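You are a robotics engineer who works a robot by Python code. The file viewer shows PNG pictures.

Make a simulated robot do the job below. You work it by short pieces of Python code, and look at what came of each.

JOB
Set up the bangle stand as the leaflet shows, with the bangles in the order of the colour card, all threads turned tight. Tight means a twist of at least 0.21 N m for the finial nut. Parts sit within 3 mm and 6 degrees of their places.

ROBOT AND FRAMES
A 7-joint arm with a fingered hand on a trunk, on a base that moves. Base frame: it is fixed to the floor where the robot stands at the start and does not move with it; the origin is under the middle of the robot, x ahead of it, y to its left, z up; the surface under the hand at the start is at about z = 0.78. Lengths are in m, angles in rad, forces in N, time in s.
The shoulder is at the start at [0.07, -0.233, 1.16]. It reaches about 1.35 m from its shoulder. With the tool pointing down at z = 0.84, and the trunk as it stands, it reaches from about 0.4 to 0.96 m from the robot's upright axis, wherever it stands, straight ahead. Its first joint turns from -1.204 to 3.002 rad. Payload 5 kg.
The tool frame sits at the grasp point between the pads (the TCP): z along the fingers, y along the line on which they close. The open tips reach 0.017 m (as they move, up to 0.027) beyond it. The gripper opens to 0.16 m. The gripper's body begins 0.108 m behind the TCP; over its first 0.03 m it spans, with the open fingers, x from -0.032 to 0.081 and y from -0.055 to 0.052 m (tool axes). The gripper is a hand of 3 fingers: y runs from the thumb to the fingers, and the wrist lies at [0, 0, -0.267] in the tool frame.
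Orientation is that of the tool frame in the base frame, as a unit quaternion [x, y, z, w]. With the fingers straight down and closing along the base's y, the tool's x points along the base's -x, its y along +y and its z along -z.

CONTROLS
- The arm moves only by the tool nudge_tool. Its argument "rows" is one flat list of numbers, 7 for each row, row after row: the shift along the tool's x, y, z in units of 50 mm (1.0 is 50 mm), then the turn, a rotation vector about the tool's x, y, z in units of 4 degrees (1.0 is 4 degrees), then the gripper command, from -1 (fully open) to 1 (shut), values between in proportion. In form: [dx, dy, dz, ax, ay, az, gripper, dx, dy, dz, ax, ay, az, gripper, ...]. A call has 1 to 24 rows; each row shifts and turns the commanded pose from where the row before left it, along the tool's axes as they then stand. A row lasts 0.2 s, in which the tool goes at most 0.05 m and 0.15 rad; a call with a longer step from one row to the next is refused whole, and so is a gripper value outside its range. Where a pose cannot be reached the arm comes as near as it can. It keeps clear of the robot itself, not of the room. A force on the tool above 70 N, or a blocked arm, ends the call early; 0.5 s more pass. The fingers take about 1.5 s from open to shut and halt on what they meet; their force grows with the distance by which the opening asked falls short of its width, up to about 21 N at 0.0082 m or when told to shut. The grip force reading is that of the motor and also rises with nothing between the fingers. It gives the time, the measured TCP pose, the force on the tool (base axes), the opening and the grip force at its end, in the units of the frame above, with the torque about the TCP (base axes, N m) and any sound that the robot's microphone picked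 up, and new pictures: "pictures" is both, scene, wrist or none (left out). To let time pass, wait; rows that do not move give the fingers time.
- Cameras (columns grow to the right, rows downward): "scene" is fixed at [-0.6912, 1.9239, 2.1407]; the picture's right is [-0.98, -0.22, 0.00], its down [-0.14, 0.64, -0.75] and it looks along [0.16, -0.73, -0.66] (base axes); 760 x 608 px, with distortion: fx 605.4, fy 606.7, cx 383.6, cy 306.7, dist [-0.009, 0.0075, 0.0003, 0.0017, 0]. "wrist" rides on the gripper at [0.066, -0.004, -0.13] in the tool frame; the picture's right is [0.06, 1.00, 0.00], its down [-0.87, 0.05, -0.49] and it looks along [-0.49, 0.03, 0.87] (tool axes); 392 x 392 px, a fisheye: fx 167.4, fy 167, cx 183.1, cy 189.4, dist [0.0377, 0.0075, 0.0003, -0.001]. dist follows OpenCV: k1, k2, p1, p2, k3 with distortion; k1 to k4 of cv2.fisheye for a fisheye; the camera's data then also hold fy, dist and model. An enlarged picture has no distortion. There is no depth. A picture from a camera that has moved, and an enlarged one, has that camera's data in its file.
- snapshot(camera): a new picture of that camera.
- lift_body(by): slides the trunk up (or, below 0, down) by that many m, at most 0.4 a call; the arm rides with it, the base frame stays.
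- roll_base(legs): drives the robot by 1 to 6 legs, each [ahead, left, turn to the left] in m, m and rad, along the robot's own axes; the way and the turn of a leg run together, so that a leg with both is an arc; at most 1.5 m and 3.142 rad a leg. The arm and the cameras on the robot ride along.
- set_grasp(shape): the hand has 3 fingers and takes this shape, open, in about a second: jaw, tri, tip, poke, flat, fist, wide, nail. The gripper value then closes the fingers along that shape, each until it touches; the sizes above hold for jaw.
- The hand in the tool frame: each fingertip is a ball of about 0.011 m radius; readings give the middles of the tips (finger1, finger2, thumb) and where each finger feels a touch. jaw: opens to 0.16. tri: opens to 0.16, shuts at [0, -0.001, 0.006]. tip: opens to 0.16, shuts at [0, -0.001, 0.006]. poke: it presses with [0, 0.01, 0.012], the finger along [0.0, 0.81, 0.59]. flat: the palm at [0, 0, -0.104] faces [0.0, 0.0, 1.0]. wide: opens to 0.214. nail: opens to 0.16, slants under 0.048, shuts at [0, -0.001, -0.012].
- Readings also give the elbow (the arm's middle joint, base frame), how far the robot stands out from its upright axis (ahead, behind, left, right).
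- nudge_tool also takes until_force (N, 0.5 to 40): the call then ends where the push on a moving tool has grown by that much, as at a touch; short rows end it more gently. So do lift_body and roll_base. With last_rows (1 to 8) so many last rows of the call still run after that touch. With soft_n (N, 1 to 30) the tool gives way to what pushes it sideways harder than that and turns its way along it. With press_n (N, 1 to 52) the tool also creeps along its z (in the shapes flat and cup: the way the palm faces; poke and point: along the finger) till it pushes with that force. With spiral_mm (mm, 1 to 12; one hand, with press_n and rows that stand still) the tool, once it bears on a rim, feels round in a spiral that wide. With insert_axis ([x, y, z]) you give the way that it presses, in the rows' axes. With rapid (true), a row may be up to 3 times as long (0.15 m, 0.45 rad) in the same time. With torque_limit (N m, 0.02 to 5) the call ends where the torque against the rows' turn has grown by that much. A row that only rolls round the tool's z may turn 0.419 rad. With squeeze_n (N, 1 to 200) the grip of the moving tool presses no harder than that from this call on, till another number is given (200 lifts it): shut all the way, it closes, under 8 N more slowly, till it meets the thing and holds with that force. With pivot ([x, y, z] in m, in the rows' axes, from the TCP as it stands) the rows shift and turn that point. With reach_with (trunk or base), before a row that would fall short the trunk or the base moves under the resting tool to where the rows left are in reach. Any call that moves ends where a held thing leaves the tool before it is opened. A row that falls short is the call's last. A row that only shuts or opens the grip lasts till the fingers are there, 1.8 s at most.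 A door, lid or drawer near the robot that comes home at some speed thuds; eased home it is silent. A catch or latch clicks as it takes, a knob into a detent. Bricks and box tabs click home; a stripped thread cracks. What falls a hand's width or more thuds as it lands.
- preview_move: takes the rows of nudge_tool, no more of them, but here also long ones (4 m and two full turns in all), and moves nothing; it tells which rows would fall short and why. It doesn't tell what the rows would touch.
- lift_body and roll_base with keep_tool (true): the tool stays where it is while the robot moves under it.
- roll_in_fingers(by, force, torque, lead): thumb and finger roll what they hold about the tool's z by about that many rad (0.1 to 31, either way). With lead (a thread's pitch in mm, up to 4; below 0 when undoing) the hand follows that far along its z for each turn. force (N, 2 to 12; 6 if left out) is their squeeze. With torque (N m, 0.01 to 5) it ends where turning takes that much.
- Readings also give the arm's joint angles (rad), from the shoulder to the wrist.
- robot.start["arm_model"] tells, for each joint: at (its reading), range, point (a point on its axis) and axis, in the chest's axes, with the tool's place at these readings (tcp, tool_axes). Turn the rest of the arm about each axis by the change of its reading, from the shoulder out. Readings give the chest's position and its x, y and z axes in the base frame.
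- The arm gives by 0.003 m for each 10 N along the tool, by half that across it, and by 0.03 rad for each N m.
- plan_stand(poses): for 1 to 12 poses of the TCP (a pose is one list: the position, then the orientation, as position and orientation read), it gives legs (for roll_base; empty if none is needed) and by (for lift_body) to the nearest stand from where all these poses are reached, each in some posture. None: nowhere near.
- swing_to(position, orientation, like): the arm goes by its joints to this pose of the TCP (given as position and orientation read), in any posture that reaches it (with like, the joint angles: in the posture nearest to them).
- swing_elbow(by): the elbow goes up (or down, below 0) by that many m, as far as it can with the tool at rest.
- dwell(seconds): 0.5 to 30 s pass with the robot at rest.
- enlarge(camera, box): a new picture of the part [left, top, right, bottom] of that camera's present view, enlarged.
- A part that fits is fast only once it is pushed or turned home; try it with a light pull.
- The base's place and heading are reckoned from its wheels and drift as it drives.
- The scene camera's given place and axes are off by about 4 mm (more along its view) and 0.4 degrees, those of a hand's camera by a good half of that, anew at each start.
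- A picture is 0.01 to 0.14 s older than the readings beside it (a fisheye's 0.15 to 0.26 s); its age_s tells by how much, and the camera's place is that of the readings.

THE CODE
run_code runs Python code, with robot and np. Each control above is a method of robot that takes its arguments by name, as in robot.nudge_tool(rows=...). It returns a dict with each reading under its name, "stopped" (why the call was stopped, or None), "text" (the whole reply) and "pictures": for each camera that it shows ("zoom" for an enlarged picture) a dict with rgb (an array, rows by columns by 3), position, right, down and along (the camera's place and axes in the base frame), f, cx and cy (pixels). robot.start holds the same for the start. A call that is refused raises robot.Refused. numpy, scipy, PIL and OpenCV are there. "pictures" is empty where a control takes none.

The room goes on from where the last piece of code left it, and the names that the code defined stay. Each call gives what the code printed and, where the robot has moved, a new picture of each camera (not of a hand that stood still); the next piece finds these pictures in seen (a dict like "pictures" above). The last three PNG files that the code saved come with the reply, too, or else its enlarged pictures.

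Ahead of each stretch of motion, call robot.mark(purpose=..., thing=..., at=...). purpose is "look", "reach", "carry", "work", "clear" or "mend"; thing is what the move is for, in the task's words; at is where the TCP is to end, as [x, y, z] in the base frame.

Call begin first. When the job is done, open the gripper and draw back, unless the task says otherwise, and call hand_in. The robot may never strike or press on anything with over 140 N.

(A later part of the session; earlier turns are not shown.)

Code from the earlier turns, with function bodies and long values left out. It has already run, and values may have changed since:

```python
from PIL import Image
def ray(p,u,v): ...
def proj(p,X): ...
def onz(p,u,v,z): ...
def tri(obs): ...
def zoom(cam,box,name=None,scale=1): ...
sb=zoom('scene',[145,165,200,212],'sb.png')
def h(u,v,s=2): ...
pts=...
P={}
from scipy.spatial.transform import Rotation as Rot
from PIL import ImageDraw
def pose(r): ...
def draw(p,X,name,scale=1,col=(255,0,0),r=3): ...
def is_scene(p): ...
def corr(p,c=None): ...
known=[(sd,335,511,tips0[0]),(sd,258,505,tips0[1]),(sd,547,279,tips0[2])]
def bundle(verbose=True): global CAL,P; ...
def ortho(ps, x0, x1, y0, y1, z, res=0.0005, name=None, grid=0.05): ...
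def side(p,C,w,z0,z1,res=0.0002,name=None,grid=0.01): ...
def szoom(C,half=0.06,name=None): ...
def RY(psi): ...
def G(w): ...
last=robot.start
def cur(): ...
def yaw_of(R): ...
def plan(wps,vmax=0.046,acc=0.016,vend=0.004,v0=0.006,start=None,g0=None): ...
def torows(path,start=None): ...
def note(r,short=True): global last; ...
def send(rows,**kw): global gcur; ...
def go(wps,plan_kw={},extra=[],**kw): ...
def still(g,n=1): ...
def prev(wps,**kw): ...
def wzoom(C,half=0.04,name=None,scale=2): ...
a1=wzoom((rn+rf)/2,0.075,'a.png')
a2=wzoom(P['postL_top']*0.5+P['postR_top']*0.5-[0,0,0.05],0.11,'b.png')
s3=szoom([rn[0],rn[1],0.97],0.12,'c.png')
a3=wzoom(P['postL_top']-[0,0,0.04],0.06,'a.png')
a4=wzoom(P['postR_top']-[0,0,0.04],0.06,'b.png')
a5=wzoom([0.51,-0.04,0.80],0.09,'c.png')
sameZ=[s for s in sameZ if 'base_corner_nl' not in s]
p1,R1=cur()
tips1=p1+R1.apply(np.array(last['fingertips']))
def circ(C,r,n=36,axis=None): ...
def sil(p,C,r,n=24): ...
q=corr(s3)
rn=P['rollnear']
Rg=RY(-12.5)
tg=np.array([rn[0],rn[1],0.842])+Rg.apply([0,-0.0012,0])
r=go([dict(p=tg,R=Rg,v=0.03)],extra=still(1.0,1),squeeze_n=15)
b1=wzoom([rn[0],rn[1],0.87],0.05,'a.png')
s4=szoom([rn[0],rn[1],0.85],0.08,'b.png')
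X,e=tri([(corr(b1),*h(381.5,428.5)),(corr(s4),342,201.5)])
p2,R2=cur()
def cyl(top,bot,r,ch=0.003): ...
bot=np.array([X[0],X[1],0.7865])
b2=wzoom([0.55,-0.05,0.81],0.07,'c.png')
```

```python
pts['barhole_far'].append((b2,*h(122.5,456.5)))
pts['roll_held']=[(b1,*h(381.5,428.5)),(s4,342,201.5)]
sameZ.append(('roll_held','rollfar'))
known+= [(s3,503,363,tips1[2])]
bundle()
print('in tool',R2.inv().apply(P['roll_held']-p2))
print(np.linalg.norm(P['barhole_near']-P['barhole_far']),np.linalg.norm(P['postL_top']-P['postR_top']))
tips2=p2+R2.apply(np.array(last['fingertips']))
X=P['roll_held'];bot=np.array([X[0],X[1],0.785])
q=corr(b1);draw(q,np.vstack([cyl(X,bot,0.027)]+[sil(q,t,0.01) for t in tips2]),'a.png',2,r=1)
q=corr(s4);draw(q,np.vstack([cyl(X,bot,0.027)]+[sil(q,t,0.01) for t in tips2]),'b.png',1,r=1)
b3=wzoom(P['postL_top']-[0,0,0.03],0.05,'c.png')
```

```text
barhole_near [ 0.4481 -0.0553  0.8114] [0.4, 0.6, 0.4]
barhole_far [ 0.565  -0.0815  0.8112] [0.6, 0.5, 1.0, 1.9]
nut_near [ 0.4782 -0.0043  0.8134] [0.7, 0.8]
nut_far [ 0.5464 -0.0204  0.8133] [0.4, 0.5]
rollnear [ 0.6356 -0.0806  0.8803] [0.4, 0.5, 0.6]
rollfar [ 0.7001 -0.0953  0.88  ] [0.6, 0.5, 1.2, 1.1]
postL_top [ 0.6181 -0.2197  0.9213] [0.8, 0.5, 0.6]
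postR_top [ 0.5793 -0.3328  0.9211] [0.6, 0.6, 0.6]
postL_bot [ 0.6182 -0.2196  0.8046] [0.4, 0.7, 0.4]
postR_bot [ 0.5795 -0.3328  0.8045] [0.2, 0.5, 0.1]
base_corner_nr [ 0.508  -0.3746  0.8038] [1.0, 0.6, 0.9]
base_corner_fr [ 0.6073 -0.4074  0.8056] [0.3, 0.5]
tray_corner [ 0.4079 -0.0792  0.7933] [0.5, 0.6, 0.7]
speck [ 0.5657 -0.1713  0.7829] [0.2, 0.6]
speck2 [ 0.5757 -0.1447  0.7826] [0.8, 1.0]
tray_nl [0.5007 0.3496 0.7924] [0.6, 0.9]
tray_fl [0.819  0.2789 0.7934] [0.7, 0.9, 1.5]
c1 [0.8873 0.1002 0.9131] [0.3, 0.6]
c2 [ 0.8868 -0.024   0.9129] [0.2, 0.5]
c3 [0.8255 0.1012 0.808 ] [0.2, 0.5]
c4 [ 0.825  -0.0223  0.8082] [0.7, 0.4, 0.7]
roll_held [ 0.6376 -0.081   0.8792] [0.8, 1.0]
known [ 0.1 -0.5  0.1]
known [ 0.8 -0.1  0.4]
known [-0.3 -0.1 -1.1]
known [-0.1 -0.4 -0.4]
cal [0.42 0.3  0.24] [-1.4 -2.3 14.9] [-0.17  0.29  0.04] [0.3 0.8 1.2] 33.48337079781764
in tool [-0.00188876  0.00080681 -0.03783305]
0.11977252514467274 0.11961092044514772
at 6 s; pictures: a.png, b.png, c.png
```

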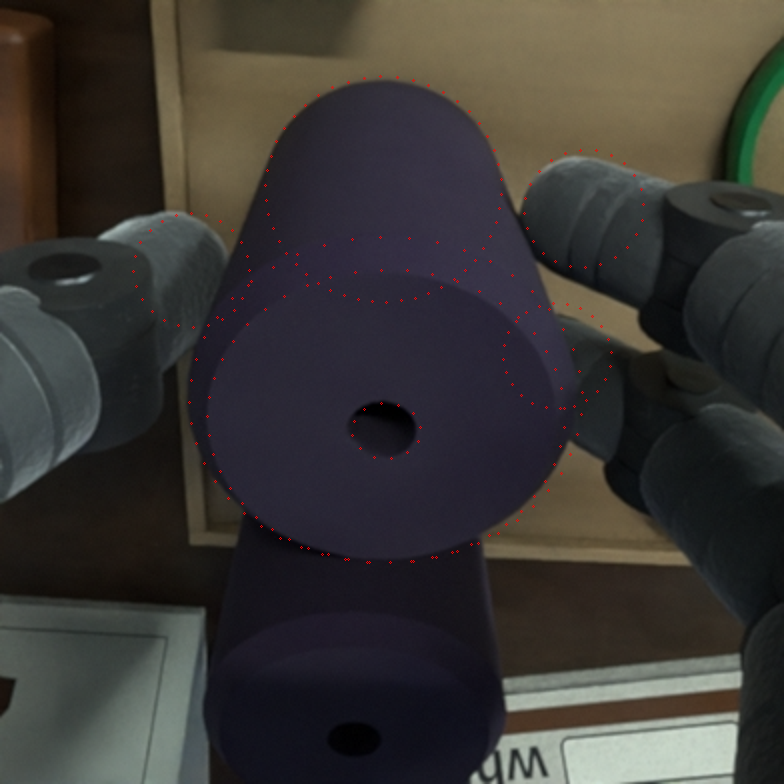

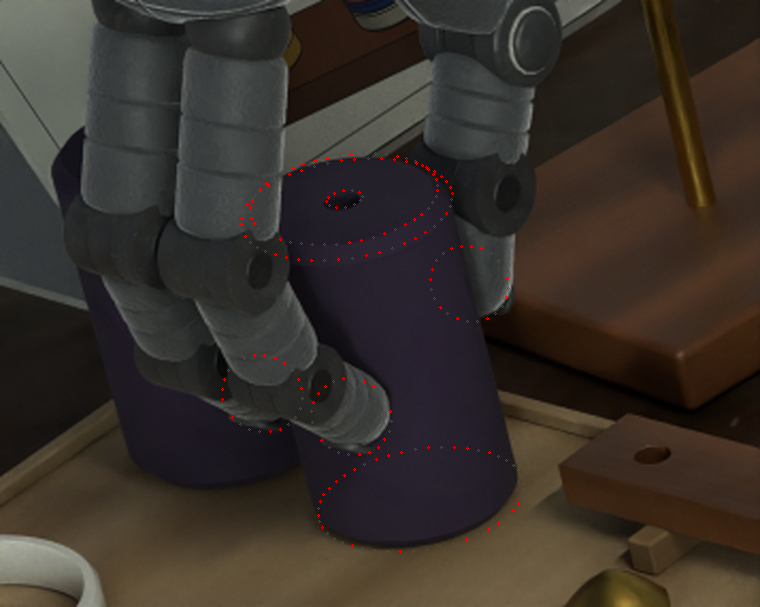

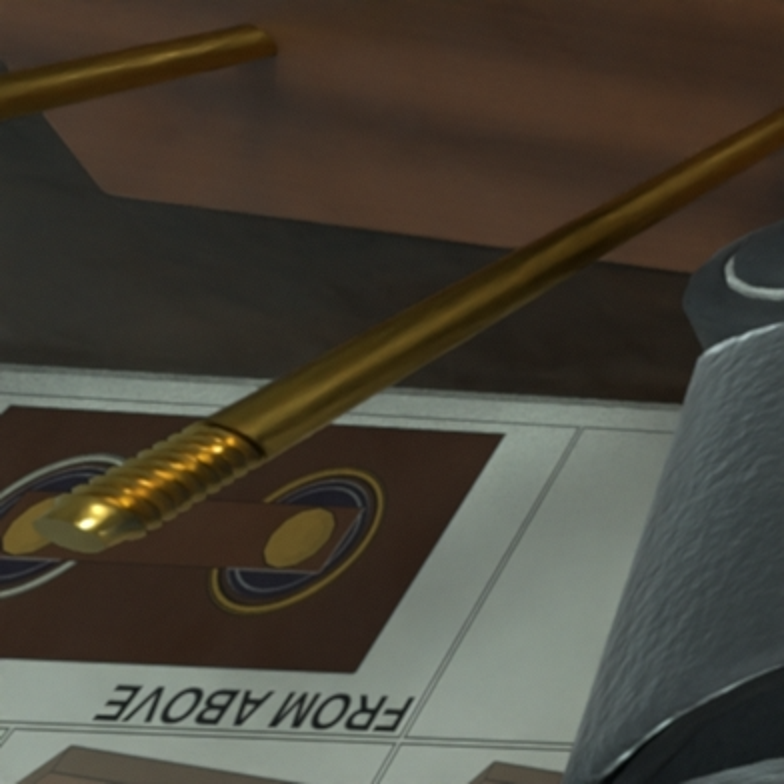

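```python
pts['postL_top'].append((b3,*h(66,536)))
off=np.array([-0.0015,0.001,0.055])   # bottom centre of the roll in the tool frame
pR=P['postR_top']
tg=pR+[0,0,0.008]-Rg.apply(off)
robot.mark(purpose='carry',thing='roll onto the right post',at=[float(tg[0]),float(tg[1]),0.86])
r=go([dict(p=[p2[0],p2[1],1.01],R=Rg,r=0.07),dict(p=[tg[0],tg[1],1.015],r=0.03),dict(p=tg)])
p3,R3=cur()
c1=wzoom(p3+R3.apply([0,0,0.0]),0.06,'a.png')
s5=szoom(pR+[0,0,0.04],0.08,'b.png')
c2=wzoom(P['postL_top']-[0,0,0.04],0.07,'c.png')
```

```text
t7.8 p [ 0.6278 -0.1113  1.0017] yaw -12.4 tilt [-0.02 -0.23] F [0.7, 0.4, -1.3] T [0.03, -0.02, -0.01] open 0.0456 gf 15.1 stop stopped in row 7: the arm was blocked (forearm on something outside); the commanded pose is now the measured one
    touch: [[0.0131, 0.0251, 0.0056], [-0.0131, 0.0255, 0.0054], [-0.0006, -0.0247, 0.0052]] | joints allow a turn about the tool's z of: [1.222, -4.712] | the forearm leant on something, up to 63 N | stops so far: 1 | stopped in row 7: the arm was blocked (forearm on something outside); the commanded pose is now the measured one
at 8 s; pictures: scene, wrist, a.png, b.png, c.png
```

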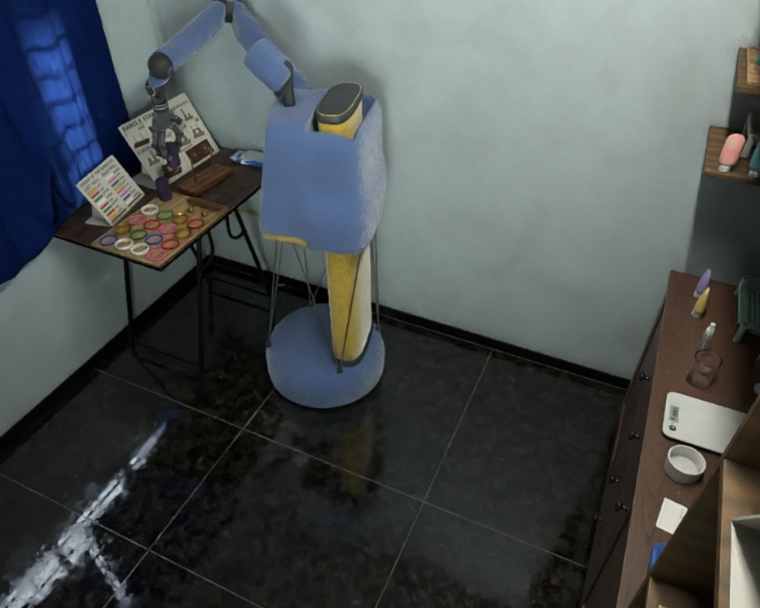

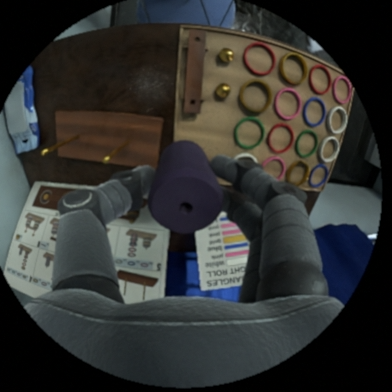

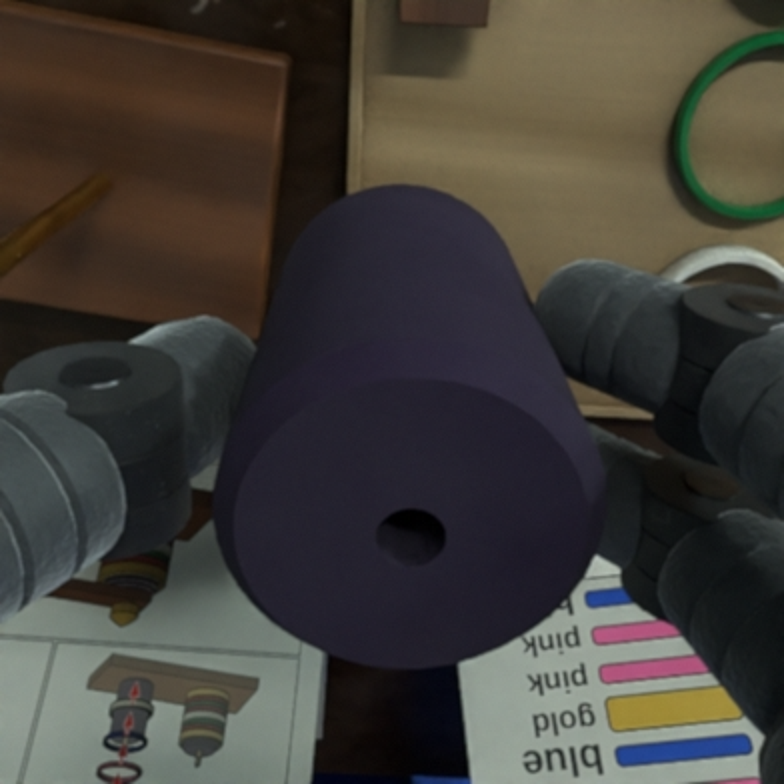

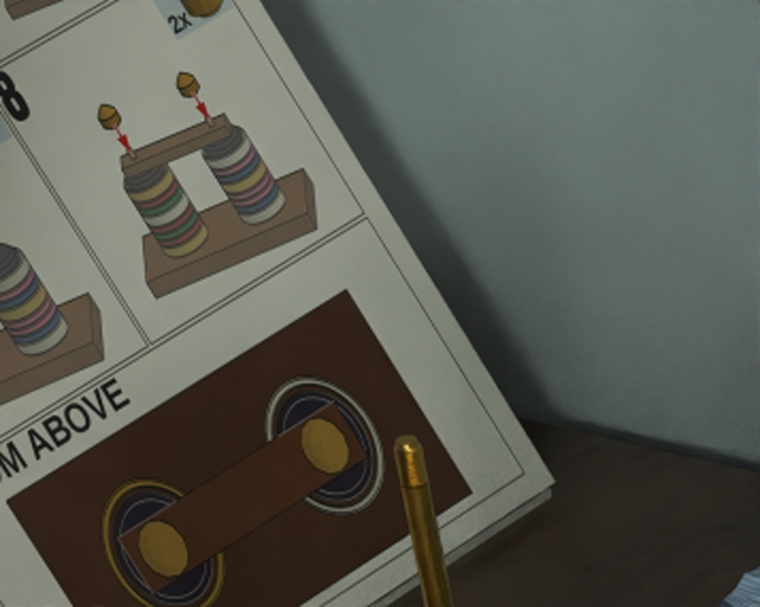

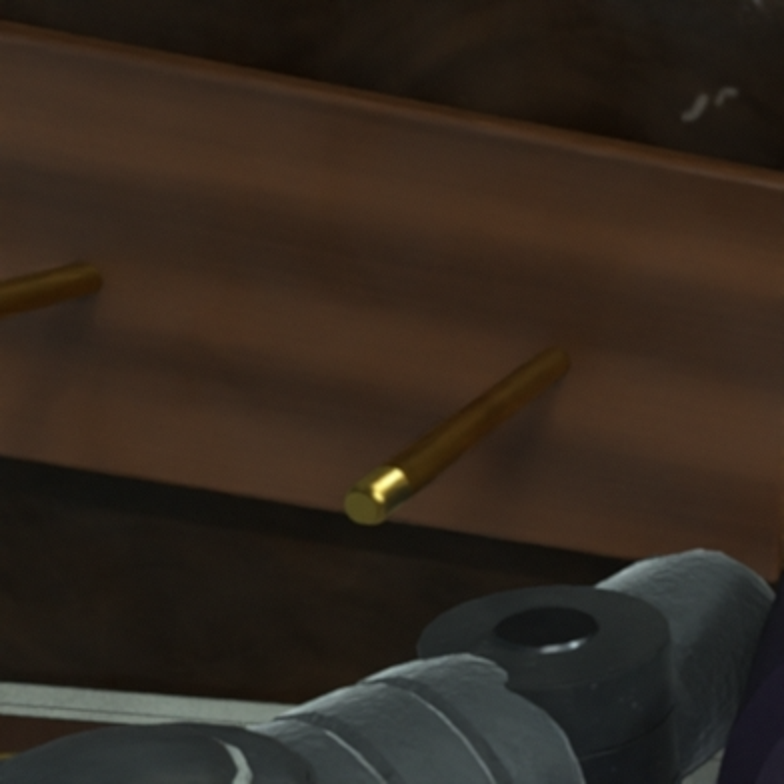

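```python
print(last['text'])
S=seen['scene'];q=corr(S)
sw=zoom('scene',[120,0,420,240],'a.png')
sx=zoom('scene',[380,280,660,420],'b.png')
sy=zoom('scene',[130,220,330,380],'c.png')
for uv in [(400,325),(490,351),(620,390),(215,272),(265,287),(100,368),(0,452)]:
    print(uv,onz(q,*uv,0).round(3))
print('table back edge',onz(corr(s5),560,425,0.783),onz(corr(s5),755,465,0.783))
```

```text
time: 7.8
position: [0.6278, -0.1113, 1.0017]
orientation: [0.108, 0.994, -0.002, 0.0]
ft_force: [0.7, 0.4, -1.3]
ft_torque: [0.03, -0.02, -0.01]
opening: 0.0456
grasp_force: 15.1
shape: jaw
fingertips: [[0.0151, 0.0337, 0.0061], [-0.0148, 0.0326, 0.0058], [-0.0001, -0.0335, 0.0047]]
touch: [[0.0131, 0.0251, 0.0056], [-0.0131, 0.0255, 0.0054], [-0.0006, -0.0247, 0.0052]]
joint angles: [2.26, 0.552, -1.998, 2.119, -1.241, 0.468, 1.737]
elbow: [0.4638, -0.4966, 1.464]
joints allow a turn about the tool's z of: [1.222, -4.712]
the forearm leant on something, up to 63 N
trunk travel left (down, up): [-0.55, 0.39]
robot x, y, heading: [-0.0017, 0.0019, 0.004]
stands out: [0.68, 0.28, 0.28, 0.594]
chest position: [0.0063, -0.0025, 1.1592]
chest axes: [[1.0, -0.0002, -0.0043], [0.0002, 1.0, 0.0025], [0.0043, -0.0025, 1.0]]
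stops so far: 1
stopped in row 7: the arm was blocked (forearm on something outside); the commanded pose is now the measured one
(400, 325) [-0.281 -0.369  0.   ]
(490, 351) [-0.753 -0.277  0.   ]
(620, 390) [-1.363 -0.149  0.   ]
(215, 272) [ 0.848 -0.584  0.   ]
(265, 287) [ 0.517 -0.516  0.   ]
(100, 368) [1.078 0.239 0.   ]
(0, 452) [1.222 0.766 0.   ]
table back edge [ 0.6807712  -0.60791591  0.783     ] [ 0.61040295 -0.59528246  0.783     ]
at 8 s; pictures: a.png, b.png, c.png
```

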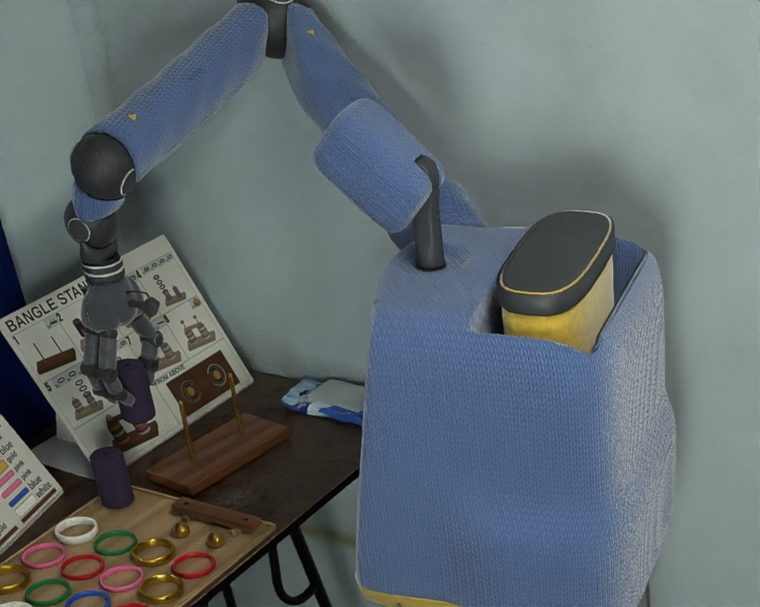

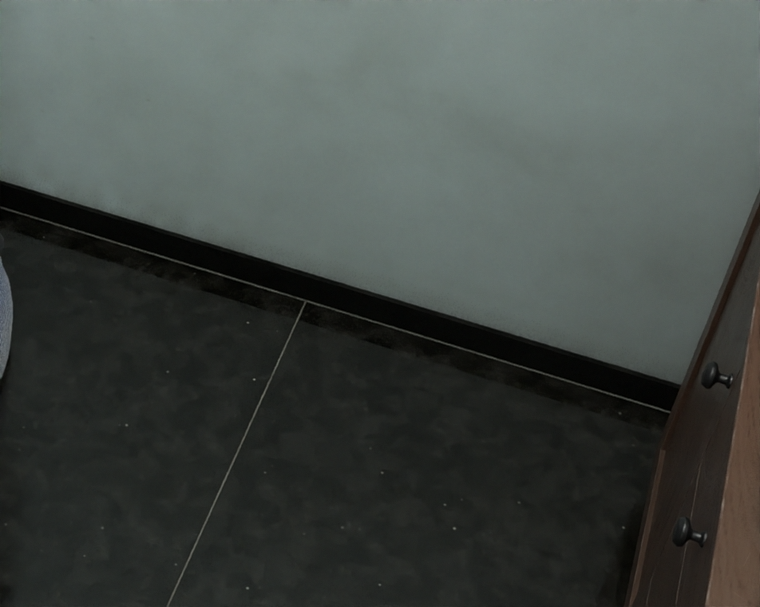

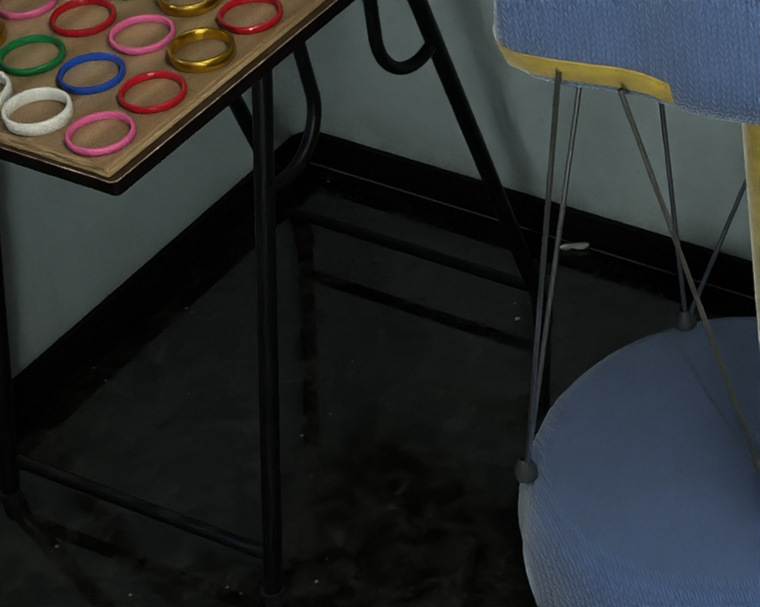

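```python
AM=robot.start['arm_model']
q_at=np.array(AM['at']);PT=np.array(AM['point']);AX=np.array(AM['axis']);AX/=np.linalg.norm(AX,axis=1)[:,None];RNG=np.array(AM['range'])
T0=np.array(AM['tcp']);TA=Rot.from_matrix(np.array(AM['tool_axes']).T)
def fk(qq):
    R=np.eye(3);t=np.zeros(3);pp=[];aa=[]
    for i in range(7):
        pp.append(R@PT[i]+t);aa.append(R@AX[i])
        Ri=Rot.from_rotvec(AX[i]*(qq[i]-q_at[i])).as_matrix()
        t=R@(PT[i]-Ri@PT[i])+t;R=R@Ri
    return R@T0+t,Rot.from_matrix(R)*TA,np.array(pp),np.array(aa)
def chest(r): return np.array(r['chest position']),Rot.from_matrix(np.array(r['chest axes']).T)
cp,cR=chest(last);t,R,pp,aa=fk(last['joint angles'])
print(cp+cR.apply(t),last['position'],(cp+cR.apply(pp)).round(3),last['elbow'])
NW=np.array([0.205,0.979,0]);DW=-0.455
def jac(t,pp,aa): return np.vstack([np.cross(aa,t-pp).T,aa.T])
def ik(pt,Rt,q0,it=30):
    qq=np.array(q0,float)
    for _ in range(it):
        t,R,pp,aa=fk(qq);e=np.concatenate([pt-t,(Rt*R.inv()).as_rotvec()])
        if np.linalg.norm(e)<1e-5: break
        J=jac(t,pp,aa);dq=J.T@np.linalg.solve(J@J.T+1e-4*np.eye(6),e);qq+=dq*min(1,0.4/np.abs(dq).max())
    return qq,np.linalg.norm(e)
def nullscan(pt,Rt,q0,step=0.06,n=45):
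    qq,e=ik(pt,Rt,q0,60);out=[]
    if e>1e-3: return out
    for sg in (1,-1):
        x=qq.copy();pv=None;o=[]
        for k in range(n):
            t,R,pp,aa=fk(x);nv=np.linalg.svd(jac(t,pp,aa))[2][-1]
            if pv is None: nv*=sg*np.sign(nv[1])
            elif nv@pv<0: nv=-nv
            pv=nv;o.append((x.copy(),pp.copy()));x,e=ik(pt,Rt,x+step*nv,4)
        out=o[::-1]+out if sg==1 else out+o[1:]
    return out
def show_null(pw,psi,cp,cR,q0,every=4):
    pt=cR.inv().apply(np.array(pw)-cp);Rt=cR.inv()*RY(psi)
    for x,pp in nullscan(pt,Rt,q0)[::every]:
        m=np.minimum(x-RNG[:,0],RNG[:,1]-x);el=cp+cR.apply(pp[3])
        print(x.round(2),'marg %.2f'%m.min(),'elbow',el.round(2),'wall %.2f'%(el@NW-DW))
print('now');show_null(last['position'],-12.5,cp,cR,last['joint angles'])
print('right post');show_null([0.579,-0.333,0.99],-12.5,cp,cR,last['joint angles'])
```

```text
[ 0.62422376 -0.10901758  1.00403807] [0.6278, -0.1113, 1.0017] [[ 0.071 -0.145  1.16 ]
 [ 0.071 -0.233  1.16 ]
 [ 0.182 -0.322  1.251]
 [ 0.464 -0.499  1.463]
 [ 0.581 -0.104  1.355]
 [ 0.624 -0.107  1.271]
 [ 0.624 -0.107  1.216]] [0.4638, -0.4966, 1.464]
now
[ 1.17  0.1  -0.39  2.   -2.75 -0.    1.86] marg -1.28 elbow [ 0.6  -0.28  0.97] wall 0.31
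[ 1.22  0.21 -0.51  2.01 -2.6   0.03  1.8 ] marg -1.13 elbow [ 0.6  -0.33  1.  ] wall 0.25
[ 1.28  0.31 -0.64  2.02 -2.44  0.07  1.76] marg -0.98 elbow [ 0.6  -0.38  1.04] wall 0.20
[ 1.36  0.4  -0.78  2.03 -2.3   0.12  1.73] marg -0.83 elbow [ 0.59 -0.43  1.08] wall 0.16
[ 1.46  0.47 -0.92  2.04 -2.16  0.16  1.7 ] marg -0.69 elbow [ 0.58 -0.46  1.12] wall 0.12
[ 1.56  0.53 -1.07  2.05 -2.02  0.21  1.69] marg -0.56 elbow [ 0.57 -0.49  1.17] wall 0.09
[ 1.67  0.57 -1.22  2.06 -1.89  0.26  1.68] marg -0.43 elbow [ 0.56 -0.51  1.22] wall 0.07
[ 1.79  0.6  -1.38  2.07 -1.76  0.31  1.68] marg -0.30 elbow [ 0.54 -0.52  1.27] wall 0.06
[ 1.91  0.61 -1.54  2.08 -1.64  0.35  1.68] marg -0.17 elbow [ 0.52 -0.53  1.32] wall 0.05
[ 2.02  0.61 -1.69  2.09 -1.51  0.39  1.69] marg -0.04 elbow [ 0.51 -0.52  1.37] wall 0.05
[ 2.14  0.59 -1.85  2.1  -1.37  0.43  1.71] marg 0.09 elbow [ 0.49 -0.52  1.41] wall 0.05
[ 2.26  0.56 -2.    2.11 -1.24  0.47  1.72] marg 0.23 elbow [ 0.46 -0.5   1.46] wall 0.06
[ 2.36  0.51 -2.15  2.12 -1.09  0.5   1.75] marg 0.37 elbow [ 0.44 -0.48  1.5 ] wall 0.07
[ 2.46  0.45 -2.29  2.13 -0.94  0.53  1.78] marg 0.28 elbow [ 0.42 -0.45  1.55] wall 0.10
[ 2.54  0.37 -2.42  2.14 -0.78  0.56  1.81] marg 0.14 elbow [ 0.39 -0.42  1.58] wall 0.13
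[ 2.62  0.29 -2.55  2.14 -0.62  0.58  1.85] marg 0.02 elbow [ 0.37 -0.37  1.62] wall 0.17
[ 2.68  0.19 -2.66  2.15 -0.45  0.6   1.89] marg -0.10 elbow [ 0.35 -0.32  1.64] wall 0.21
[ 2.73  0.09 -2.78  2.15 -0.27  0.61  1.93] marg -0.21 elbow [ 0.33 -0.27  1.66] wall 0.26
[ 2.76 -0.02 -2.88  2.15 -0.1   0.62  1.98] marg -0.32 elbow [ 0.31 -0.21  1.67] wall 0.31
[ 2.79 -0.13 -2.99  2.15  0.08  0.62  2.03] marg -0.42 elbow [ 0.3  -0.16  1.67] wall 0.36
[ 2.8  -0.24 -3.09  2.15  0.26  0.61  2.07] marg -0.52 elbow [ 0.29 -0.1   1.66] wall 0.42
[ 2.8  -0.36 -3.2   2.15  0.43  0.6   2.12] marg -0.63 elbow [ 0.28 -0.04  1.64] wall 0.47
[ 2.78 -0.47 -3.31  2.14  0.61  0.58  2.16] marg -0.74 elbow [0.28 0.02 1.62] wall 0.53
right post
[ 1.12  0.62 -0.34  2.18 -2.57  0.15  1.45] marg -1.11 elbow [ 0.51 -0.55  0.99] wall 0.02
[ 1.18  0.73 -0.47  2.18 -2.43  0.18  1.43] marg -0.96 elbow [ 0.48 -0.59  1.03] wall -0.03
[ 1.26  0.82 -0.62  2.19 -2.29  0.21  1.41] marg -0.82 elbow [ 0.46 -0.63  1.07] wall -0.07
[ 1.36  0.9  -0.78  2.19 -2.17  0.23  1.39] marg -0.70 elbow [ 0.44 -0.66  1.11] wall -0.10
[ 1.48  0.95 -0.95  2.2  -2.05  0.26  1.38] marg -0.59 elbow [ 0.42 -0.67  1.15] wall -0.12
[ 1.6   1.   -1.12  2.21 -1.95  0.29  1.38] marg -0.49 elbow [ 0.4  -0.69  1.19] wall -0.13
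[ 1.73  1.02 -1.3   2.21 -1.86  0.31  1.37] marg -0.39 elbow [ 0.39 -0.69  1.22] wall -0.14
[ 1.86  1.04 -1.47  2.22 -1.77  0.33  1.37] marg -0.30 elbow [ 0.37 -0.7   1.26] wall -0.15
[ 2.    1.04 -1.65  2.22 -1.68  0.35  1.37] marg -0.21 elbow [ 0.36 -0.7   1.29] wall -0.15
[ 2.14  1.03 -1.82  2.23 -1.59  0.37  1.38] marg -0.12 elbow [ 0.35 -0.69  1.32] wall -0.15
[ 2.27  1.   -2.    2.23 -1.49  0.39  1.38] marg -0.03 elbow [ 0.34 -0.69  1.36] wall -0.15
[ 2.39  0.96 -2.17  2.23 -1.39  0.41  1.39] marg 0.08 elbow [ 0.32 -0.68  1.4 ] wall -0.14
[ 2.51  0.91 -2.33  2.24 -1.27  0.43  1.4 ] marg 0.19 elbow [ 0.31 -0.66  1.44] wall -0.13
[ 2.61  0.84 -2.49  2.25 -1.15  0.46  1.41] marg 0.07 elbow [ 0.3  -0.64  1.48] wall -0.11
[ 2.69  0.75 -2.64  2.25 -1.    0.48  1.43] marg -0.07 elbow [ 0.28 -0.6   1.53] wall -0.08
[ 2.76  0.65 -2.78  2.26 -0.85  0.5   1.45] marg -0.21 elbow [ 0.27 -0.56  1.57] wall -0.04
[ 2.8   0.54 -2.9   2.26 -0.69  0.52  1.48] marg -0.33 elbow [ 0.27 -0.51  1.61] wall 0.01
[ 2.83  0.42 -3.01  2.26 -0.52  0.53  1.5 ] marg -0.45 elbow [ 0.26 -0.46  1.64] wall 0.06
[ 2.84  0.3  -3.12  2.27 -0.34  0.54  1.53] marg -0.56 elbow [ 0.27 -0.4   1.66] wall 0.12
[ 2.84  0.18 -3.23  2.27 -0.17  0.55  1.57] marg -0.66 elbow [ 0.27 -0.34  1.68] wall 0.18
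[ 2.82  0.06 -3.33  2.27  0.01  0.55  1.6 ] marg -0.76 elbow [ 0.28 -0.27  1.68] wall 0.25
[ 2.79 -0.06 -3.43  2.27  0.18  0.55  1.63] marg -0.87 elbow [ 0.3  -0.21  1.67] wall 0.31
[ 2.75 -0.18 -3.54  2.27  0.36  0.54  1.66] marg -0.98 elbow [ 0.32 -0.15  1.66] wall 0.37
at 8 s; pictures: none, as the robot has not moved
```

```python
import time
KX=[np.array([[0,-a[2],a[1]],[a[2],0,-a[0]],[-a[1],a[0],0]]) for a in AX];KX2=[k@k for k in KX];TAm=TA.as_matrix()
def fkm(qq):
    R=np.eye(3);t=np.zeros(3);pp=np.empty((7,3));aa=np.empty((7,3));d=qq-q_at;s=np.sin(d);c=1-np.cos(d)
    for i in range(7):
        pp[i]=R@PT[i]+t;aa[i]=R@AX[i];R=R@(np.eye(3)+s[i]*KX[i]+c[i]*KX2[i]);t=pp[i]-R@PT[i]
    return R@T0+t,R@TAm,pp,aa
def ikm(pt,Rt,qq,it):
    qq=qq.copy()
    for _ in range(it):
        t,R,pp,aa=fkm(qq);E=Rt@R.T;e=np.concatenate([pt-t,0.5*np.array([E[2,1]-E[1,2],E[0,2]-E[2,0],E[1,0]-E[0,1]])])
        J=jac(t,pp,aa)
        if e@e<1e-7: break
        dq=J.T@np.linalg.solve(J@J.T+1e-4*np.eye(6),e);qq+=dq*min(1,0.4/np.abs(dq).max())
    return qq,np.linalg.norm(e),J,pp
qref=np.array(last['joint angles'])
def valid(pw,psi,b,step=0.15):
    bx,by,hd,dz=b;cR_=Rot.from_euler('z',hd,degrees=True);cp_=np.array([bx,by,1.16+dz])
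    pt=cR_.inv().apply(np.array(pw)-cp_);Rt=(cR_.inv()*RY(psi)).as_matrix()
    q0=qref.copy();q0[6]+=np.radians(-12.5-psi+hd)
    qq,e,J,pp=ikm(pt,Rt,q0,50)
    if e>2e-3: return None
    out=[]
    for sg in (1,-1):
        x=qq.copy();pv=None;Jx=J;px=pp
        for k in range(16):
            m=np.minimum(x-RNG[:,0],RNG[:,1]-x).min()
            if m>0: out.append((m,(cp_+cR_.apply(px[3]))@NW-DW,x[3]))
            elif k>5 and out and m<-0.3: break
            nv=np.linalg.svd(Jx)[2][-1]
            if pv is None: nv*=sg
            elif nv@pv<0: nv=-nv
            pv=nv;x,e,Jx,px=ikm(pt,Rt,x+step*nv,3)
    if not out: return None
    o=np.array(out);i=o[:,0].argmax()
    return o[i,0],o[:,1].min(),o[i,2]
tests=[([0.579,-0.333,0.83],30),([0.579,-0.333,1.0],-12),([0.767,0.245,0.80],30),([0.53,0.297,0.80],30),([0.48,0.0,0.80],30)]
t0=time.time()
for hd in (0,-20,-40):
  for bx in (-0.15,-0.05,0.05):
    for by in (0.25,0.35,0.45):
        b=(bx,by,hd,0);rs=[valid(p,s,b) for p,s in tests]
        print(b,' | '.join('none' if r is None else 'm%.2f w%.2f e%.1f'%r for r in rs))
print(time.time()-t0)
```

```text
(-0.15, 0.25, 0, 0) m0.16 w0.03 e1.6 | m0.07 w0.07 e1.6 | m0.35 w0.49 e1.2 | m0.41 w0.43 e1.9 | m0.33 w0.14 e2.1
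(-0.15, 0.35, 0, 0) m0.14 w0.11 e1.5 | m0.03 w0.15 e1.4 | m0.35 w0.51 e1.3 | m0.38 w0.43 e2.0 | m0.28 w0.17 e2.1
(-0.15, 0.45, 0, 0) m0.14 w0.21 e1.3 | none | m0.33 w0.54 e1.3 | m0.37 w0.44 e2.0 | m0.22 w0.21 e2.0
(-0.05, 0.25, 0, 0) m0.12 w-0.00 e1.9 | none | m0.37 w0.45 e1.6 | m0.42 w0.45 e2.1 | m0.15 w0.13 e2.4
(-0.05, 0.35, 0, 0) m0.08 w0.08 e1.7 | none | m0.36 w0.46 e1.6 | m0.33 w0.44 e2.2 | m0.18 w0.15 e2.3
(-0.05, 0.45, 0, 0) m0.06 w0.17 e1.5 | none | m0.36 w0.48 e1.7 | m0.27 w0.43 e2.2 | m0.15 w0.19 e2.2
(0.05, 0.25, 0, 0) none | none | m0.38 w0.43 e1.8 | m0.23 w0.49 e2.3 | none
(0.05, 0.35, 0, 0) none | none | m0.37 w0.44 e1.9 | m0.12 w0.47 e2.4 | none
(0.05, 0.45, 0, 0) none | none | m0.36 w0.45 e1.9 | m0.06 w0.45 e2.5 | m0.05 w0.17 e2.4
(-0.15, 0.25, -20, 0) m0.30 w0.06 e1.4 | m0.22 w0.10 e1.4 | m0.07 w0.57 e0.8 | m0.28 w0.44 e1.6 | m0.38 w0.16 e1.9
(-0.15, 0.35, -20, 0) m0.25 w0.15 e1.3 | m0.14 w0.19 e1.2 | m0.21 w0.58 e0.9 | m0.39 w0.44 e1.7 | m0.37 w0.19 e1.9
(-0.15, 0.45, -20, 0) m0.23 w0.26 e1.0 | m0.11 w0.30 e1.0 | m0.32 w0.61 e1.0 | m0.42 w0.45 e1.8 | m0.36 w0.24 e1.9
(-0.05, 0.25, -20, 0) m0.30 w0.02 e1.7 | m0.23 w0.06 e1.7 | m0.23 w0.48 e1.3 | m0.30 w0.44 e1.9 | m0.34 w0.14 e2.2
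(-0.05, 0.35, -20, 0) m0.25 w0.10 e1.6 | m0.16 w0.14 e1.5 | m0.36 w0.50 e1.4 | m0.44 w0.43 e2.0 | m0.36 w0.16 e2.2
(-0.05, 0.45, -20, 0) m0.23 w0.19 e1.4 | m0.10 w0.23 e1.3 | m0.36 w0.52 e1.4 | m0.45 w0.43 e2.1 | m0.34 w0.20 e2.1
(0.05, 0.25, -20, 0) m0.28 w-0.01 e1.9 | m0.18 w0.02 e1.9 | m0.31 w0.44 e1.6 | m0.31 w0.46 e2.1 | m0.11 w0.13 e2.4
(0.05, 0.35, -20, 0) m0.23 w0.07 e1.8 | m0.14 w0.11 e1.8 | m0.43 w0.45 e1.7 | m0.30 w0.45 e2.2 | m0.14 w0.14 e2.4
(0.05, 0.45, -20, 0) m0.19 w0.16 e1.6 | m0.09 w0.20 e1.6 | m0.39 w0.47 e1.7 | m0.24 w0.43 e2.3 | m0.22 w0.18 e2.3
(-0.15, 0.25, -40, 0) m0.32 w0.14 e1.1 | m0.28 w0.18 e1.1 | none | none | m0.36 w0.19 e1.7
(-0.15, 0.35, -40, 0) m0.30 w0.24 e0.9 | m0.18 w0.29 e0.9 | none | m0.09 w0.47 e1.5 | m0.43 w0.23 e1.7
(-0.15, 0.45, -40, 0) m0.19 w0.39 e0.5 | none | none | m0.20 w0.48 e1.6 | m0.38 w0.28 e1.6
(-0.05, 0.25, -40, 0) m0.34 w0.07 e1.5 | m0.30 w0.11 e1.5 | none | m0.01 w0.44 e1.7 | m0.44 w0.16 e2.0
(-0.05, 0.35, -40, 0) m0.33 w0.16 e1.3 | m0.27 w0.20 e1.3 | none | m0.17 w0.44 e1.8 | m0.44 w0.19 e2.0
(-0.05, 0.45, -40, 0) m0.29 w0.26 e1.1 | m0.18 w0.31 e1.0 | m0.08 w0.59 e1.0 | m0.29 w0.45 e1.8 | m0.38 w0.24 e1.9
(0.05, 0.25, -40, 0) m0.35 w0.02 e1.7 | m0.30 w0.06 e1.7 | none | m0.05 w0.44 e1.9 | m0.29 w0.14 e2.2
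(0.05, 0.35, -40, 0) m0.33 w0.11 e1.6 | m0.28 w0.15 e1.6 | m0.11 w0.49 e1.4 | m0.20 w0.44 e2.0 | m0.33 w0.16 e2.2
(0.05, 0.45, -40, 0) m0.32 w0.21 e1.4 | m0.23 w0.25 e1.3 | m0.22 w0.52 e1.5 | m0.35 w0.44 e2.1 | m0.38 w0.21 e2.1
1.585890293121338
at 8 s; pictures: none, as the robot has not moved
```

```python
tests=[([0.579,-0.333,0.82],s) for s in (-57,-12,32,71,122)]+[([0.579,-0.333,1.0],s) for s in (-12,71)]+[([0.618,-0.22,0.82],71),([0.767,0.245,0.80],32),([0.53,0.297,0.80],122),([0.48,0.0,0.80],30),([0.50,-0.07,0.80],-12)]
for b in [(-0.11,0.42,-22,-0.08),(-0.11,0.42,-22,0),(-0.11,0.42,-22,0.08),(-0.08,0.44,-25,0)]:
    rs=[valid(p,s,b) for p,s in tests]
    print(b,' | '.join('none' if r is None else 'm%.2f w%.2f e%.1f'%r for r in rs))
# where would the trunk appear in the scene picture
def body(b):
    c=np.array([[x,y,z] for x in (-.2,.22) for y in (-.23,.23) for z in (0.75,1.27)])
    return Rot.from_euler('z',b[2],degrees=True).apply(c)+[b[0],b[1],b[3]]
im=Image.fromarray(S['rgb']);d=ImageDraw.Draw(im)
for b,col in [((0,0,0,0),(0,255,0)),((-0.11,0.42,-22,0),(255,0,0))]:
    uv=proj(corr(S),body(b))
    for i in range(8):
        for j in range(i):
            if bin(i^j).count('1')==1: d.line([*uv[i],*uv[j]],fill=col)
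im.save('a.png')
```

```text
(-0.11, 0.42, -22, -0.08) m0.22 w0.21 e1.2 | m0.22 w0.21 e1.2 | m0.22 w0.21 e1.2 | m0.22 w0.21 e1.2 | m0.22 w0.21 e1.2 | m0.09 w0.28 e1.1 | m0.09 w0.28 e1.1 | m0.26 w0.25 e1.3 | m0.30 w0.57 e1.2 | m0.45 w0.44 e1.9 | m0.33 w0.22 e2.0 | m0.29 w0.20 e1.9
(-0.11, 0.42, -22, 0) m0.25 w0.20 e1.2 | m0.25 w0.20 e1.2 | m0.25 w0.20 e1.2 | m0.25 w0.20 e1.2 | m0.25 w0.20 e1.2 | m0.13 w0.25 e1.2 | m0.13 w0.25 e1.2 | m0.28 w0.23 e1.3 | m0.31 w0.56 e1.1 | m0.46 w0.44 e1.9 | m0.36 w0.21 e2.0 | m0.35 w0.19 e1.8
(-0.11, 0.42, -22, 0.08) m0.32 w0.20 e1.2 | m0.32 w0.20 e1.2 | m0.32 w0.20 e1.2 | m0.32 w0.20 e1.2 | m0.32 w0.20 e1.2 | m0.22 w0.21 e1.2 | m0.22 w0.21 e1.2 | m0.33 w0.23 e1.3 | m0.31 w0.57 e1.1 | m0.43 w0.45 e1.8 | m0.35 w0.21 e1.9 | m0.35 w0.19 e1.8
(-0.08, 0.44, -25, 0) m0.25 w0.21 e1.2 | m0.25 w0.21 e1.2 | m0.25 w0.21 e1.2 | m0.25 w0.21 e1.2 | m0.25 w0.21 e1.2 | m0.13 w0.26 e1.2 | m0.13 w0.26 e1.2 | m0.29 w0.24 e1.4 | m0.31 w0.55 e1.2 | m0.47 w0.44 e1.9 | m0.37 w0.22 e2.0 | m0.36 w0.20 e1.9
at 8 s; pictures: a.png
```

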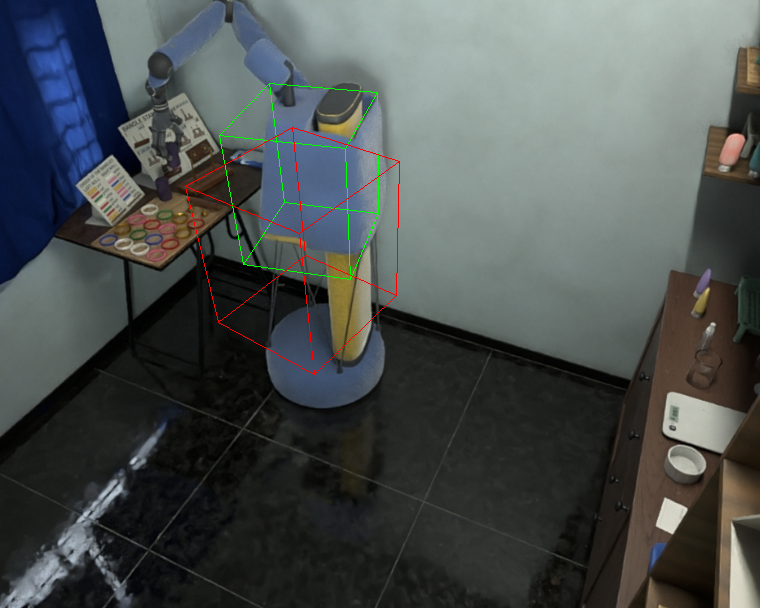

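```python
print('check before the drive',onz(corr(c2),*h(365,507),P['postL_top'][2]),P['postL_top'],onz(corr(c2),*h(555,361),P['postL_bot'][2]))
robot.mark(purpose='mend',thing='stand clear of the wall, roll in hand',at=[0.43,0.08,1.0])
r=note(robot.roll_base(legs=[[-0.189,0.394,-0.384]]))
print(r['robot x, y, heading'],r['elbow'],np.array(r['elbow'])@NW-DW)
d1=wzoom([0.51,-0.04,0.80],0.09,'a.png')
d2=wzoom([0.62,-0.2,0.86],0.15,'b.png')
p4,R4=cur()
s6=szoom(p4,0.08,'c.png')
```

```text
check before the drive [ 0.61849397 -0.22132111  0.92133254] [ 0.61810276 -0.21969409  0.92133254] [ 0.6186191  -0.22202121  0.8045968 ]
t10.8 p [0.4273 0.0838 1.0023] yaw -35.4 tilt [-0.36 -0.37] F [0.5, 0.2, -0.3] T [-0.03, 0.01, -0.03] open 0.0456 gf 14.9 stop None
    touch: [[0.0131, 0.0259, 0.0061], [-0.0127, 0.0256, 0.0064], [-0.0006, -0.0255, 0.0043]] | the forearm leant on something, up to 10 N | stops so far: 1
[-0.1102, 0.4293, -0.401] [0.1273, -0.2062, 1.4648] 0.27922670000000005
at 11 s; pictures: scene, wrist, a.png, b.png, c.png
```

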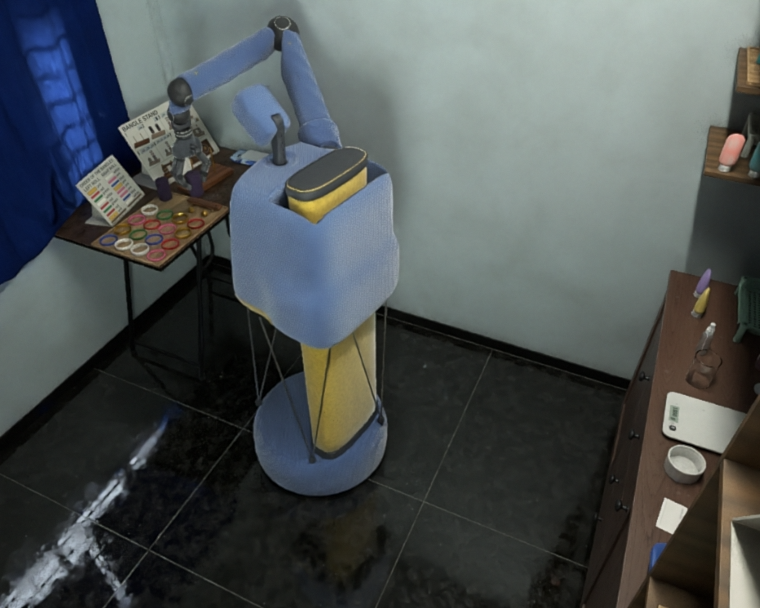

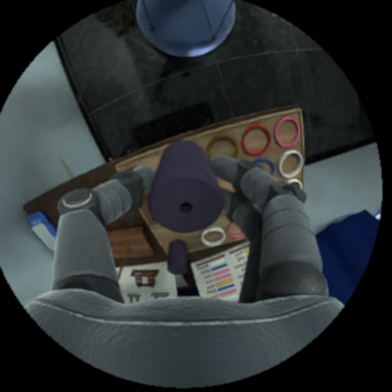

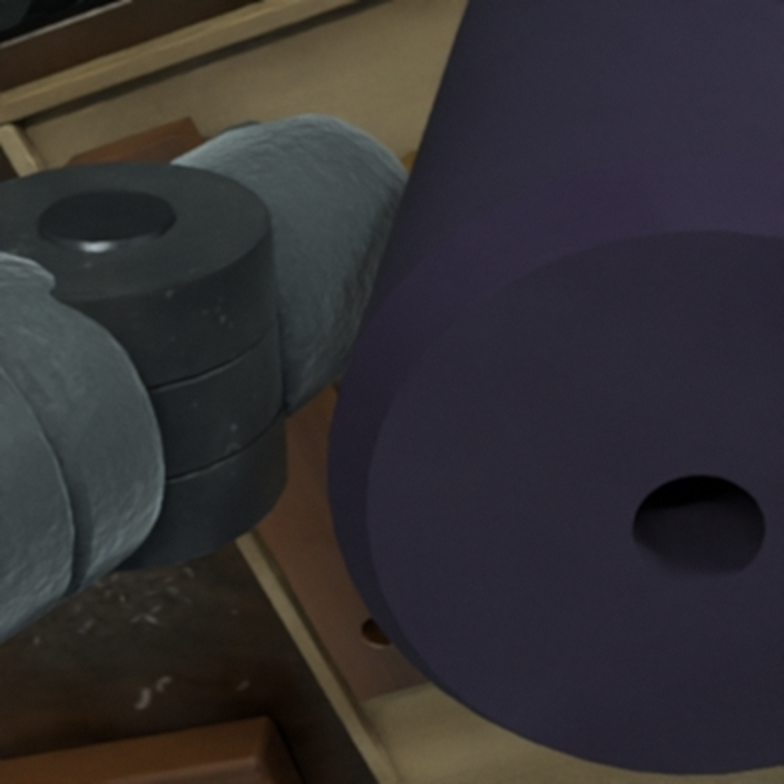

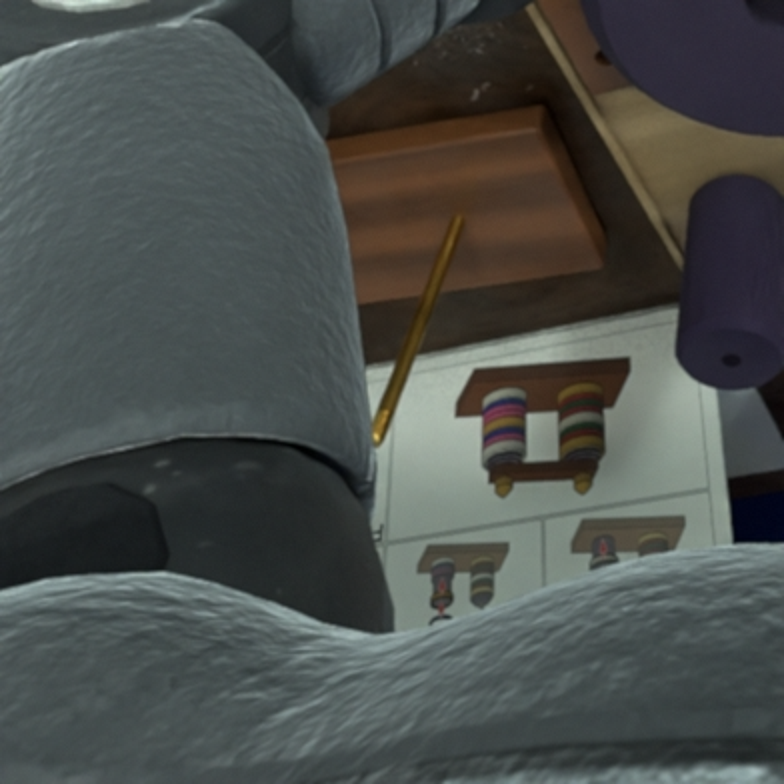

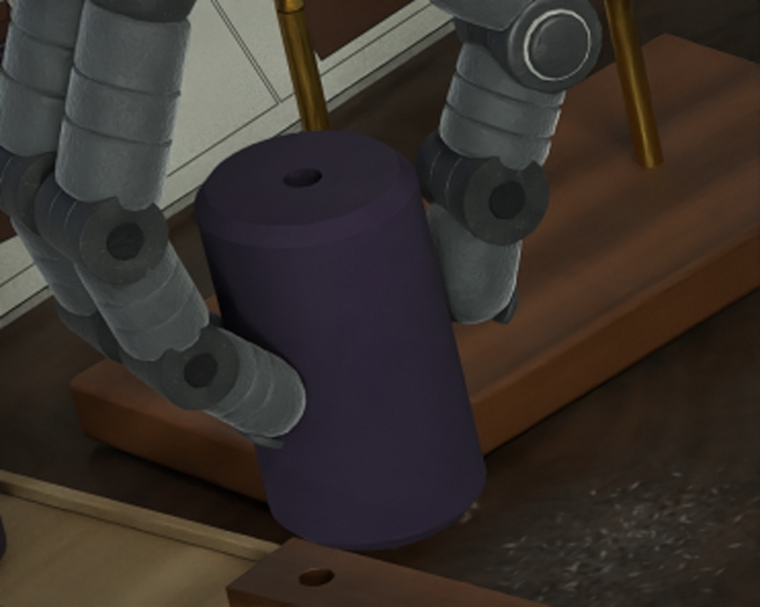

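```python
obs={'postL_top':(d2,377,441),'postL_bot':(d2,459,218),'rollfar':(d2,731,360),'speck':(d1,143,700),'speck2':(d1,244,685),'barhole_far':(d1,376,632)}
for k,(p,u,v) in obs.items():
    X=onz(corr(p),*h(u,v),P[k][2]);print(k,((X-P[k])*1e3).round(1))
top_t=R2.inv().apply(P['roll_held']-p2)
X=p4+R4.apply(top_t);print('roll top by scene minus by arm',((onz(corr(s6),302.5,177.5,X[2])-X)*1e3).round(1))
print('roll top by wrist in tool',R4.inv().apply(onz(corr(d1),*h(699,526),X[2])-p4),top_t)
d3=wzoom([0.52,0.28,0.79],0.12,'a.png')
d4=wzoom([0.8,0.03,0.82],0.14,'b.png')
```

```text
postL_top [-5.5 -2.6  0. ]
postL_bot [-6.2 -3.3  0. ]
rollfar [-3.5 -4.8  0. ]
speck [-4.  -5.2  0. ]
speck2 [-3.1 -3.6  0. ]
barhole_far [-4.9 -4.6  0. ]
roll top by scene minus by arm [5.4 7.3 0. ]
roll top by wrist in tool [-0.00210897  0.00309131 -0.03785354] [-0.00188876  0.00080681 -0.03783305]
at 11 s; pictures: a.png, b.png
```

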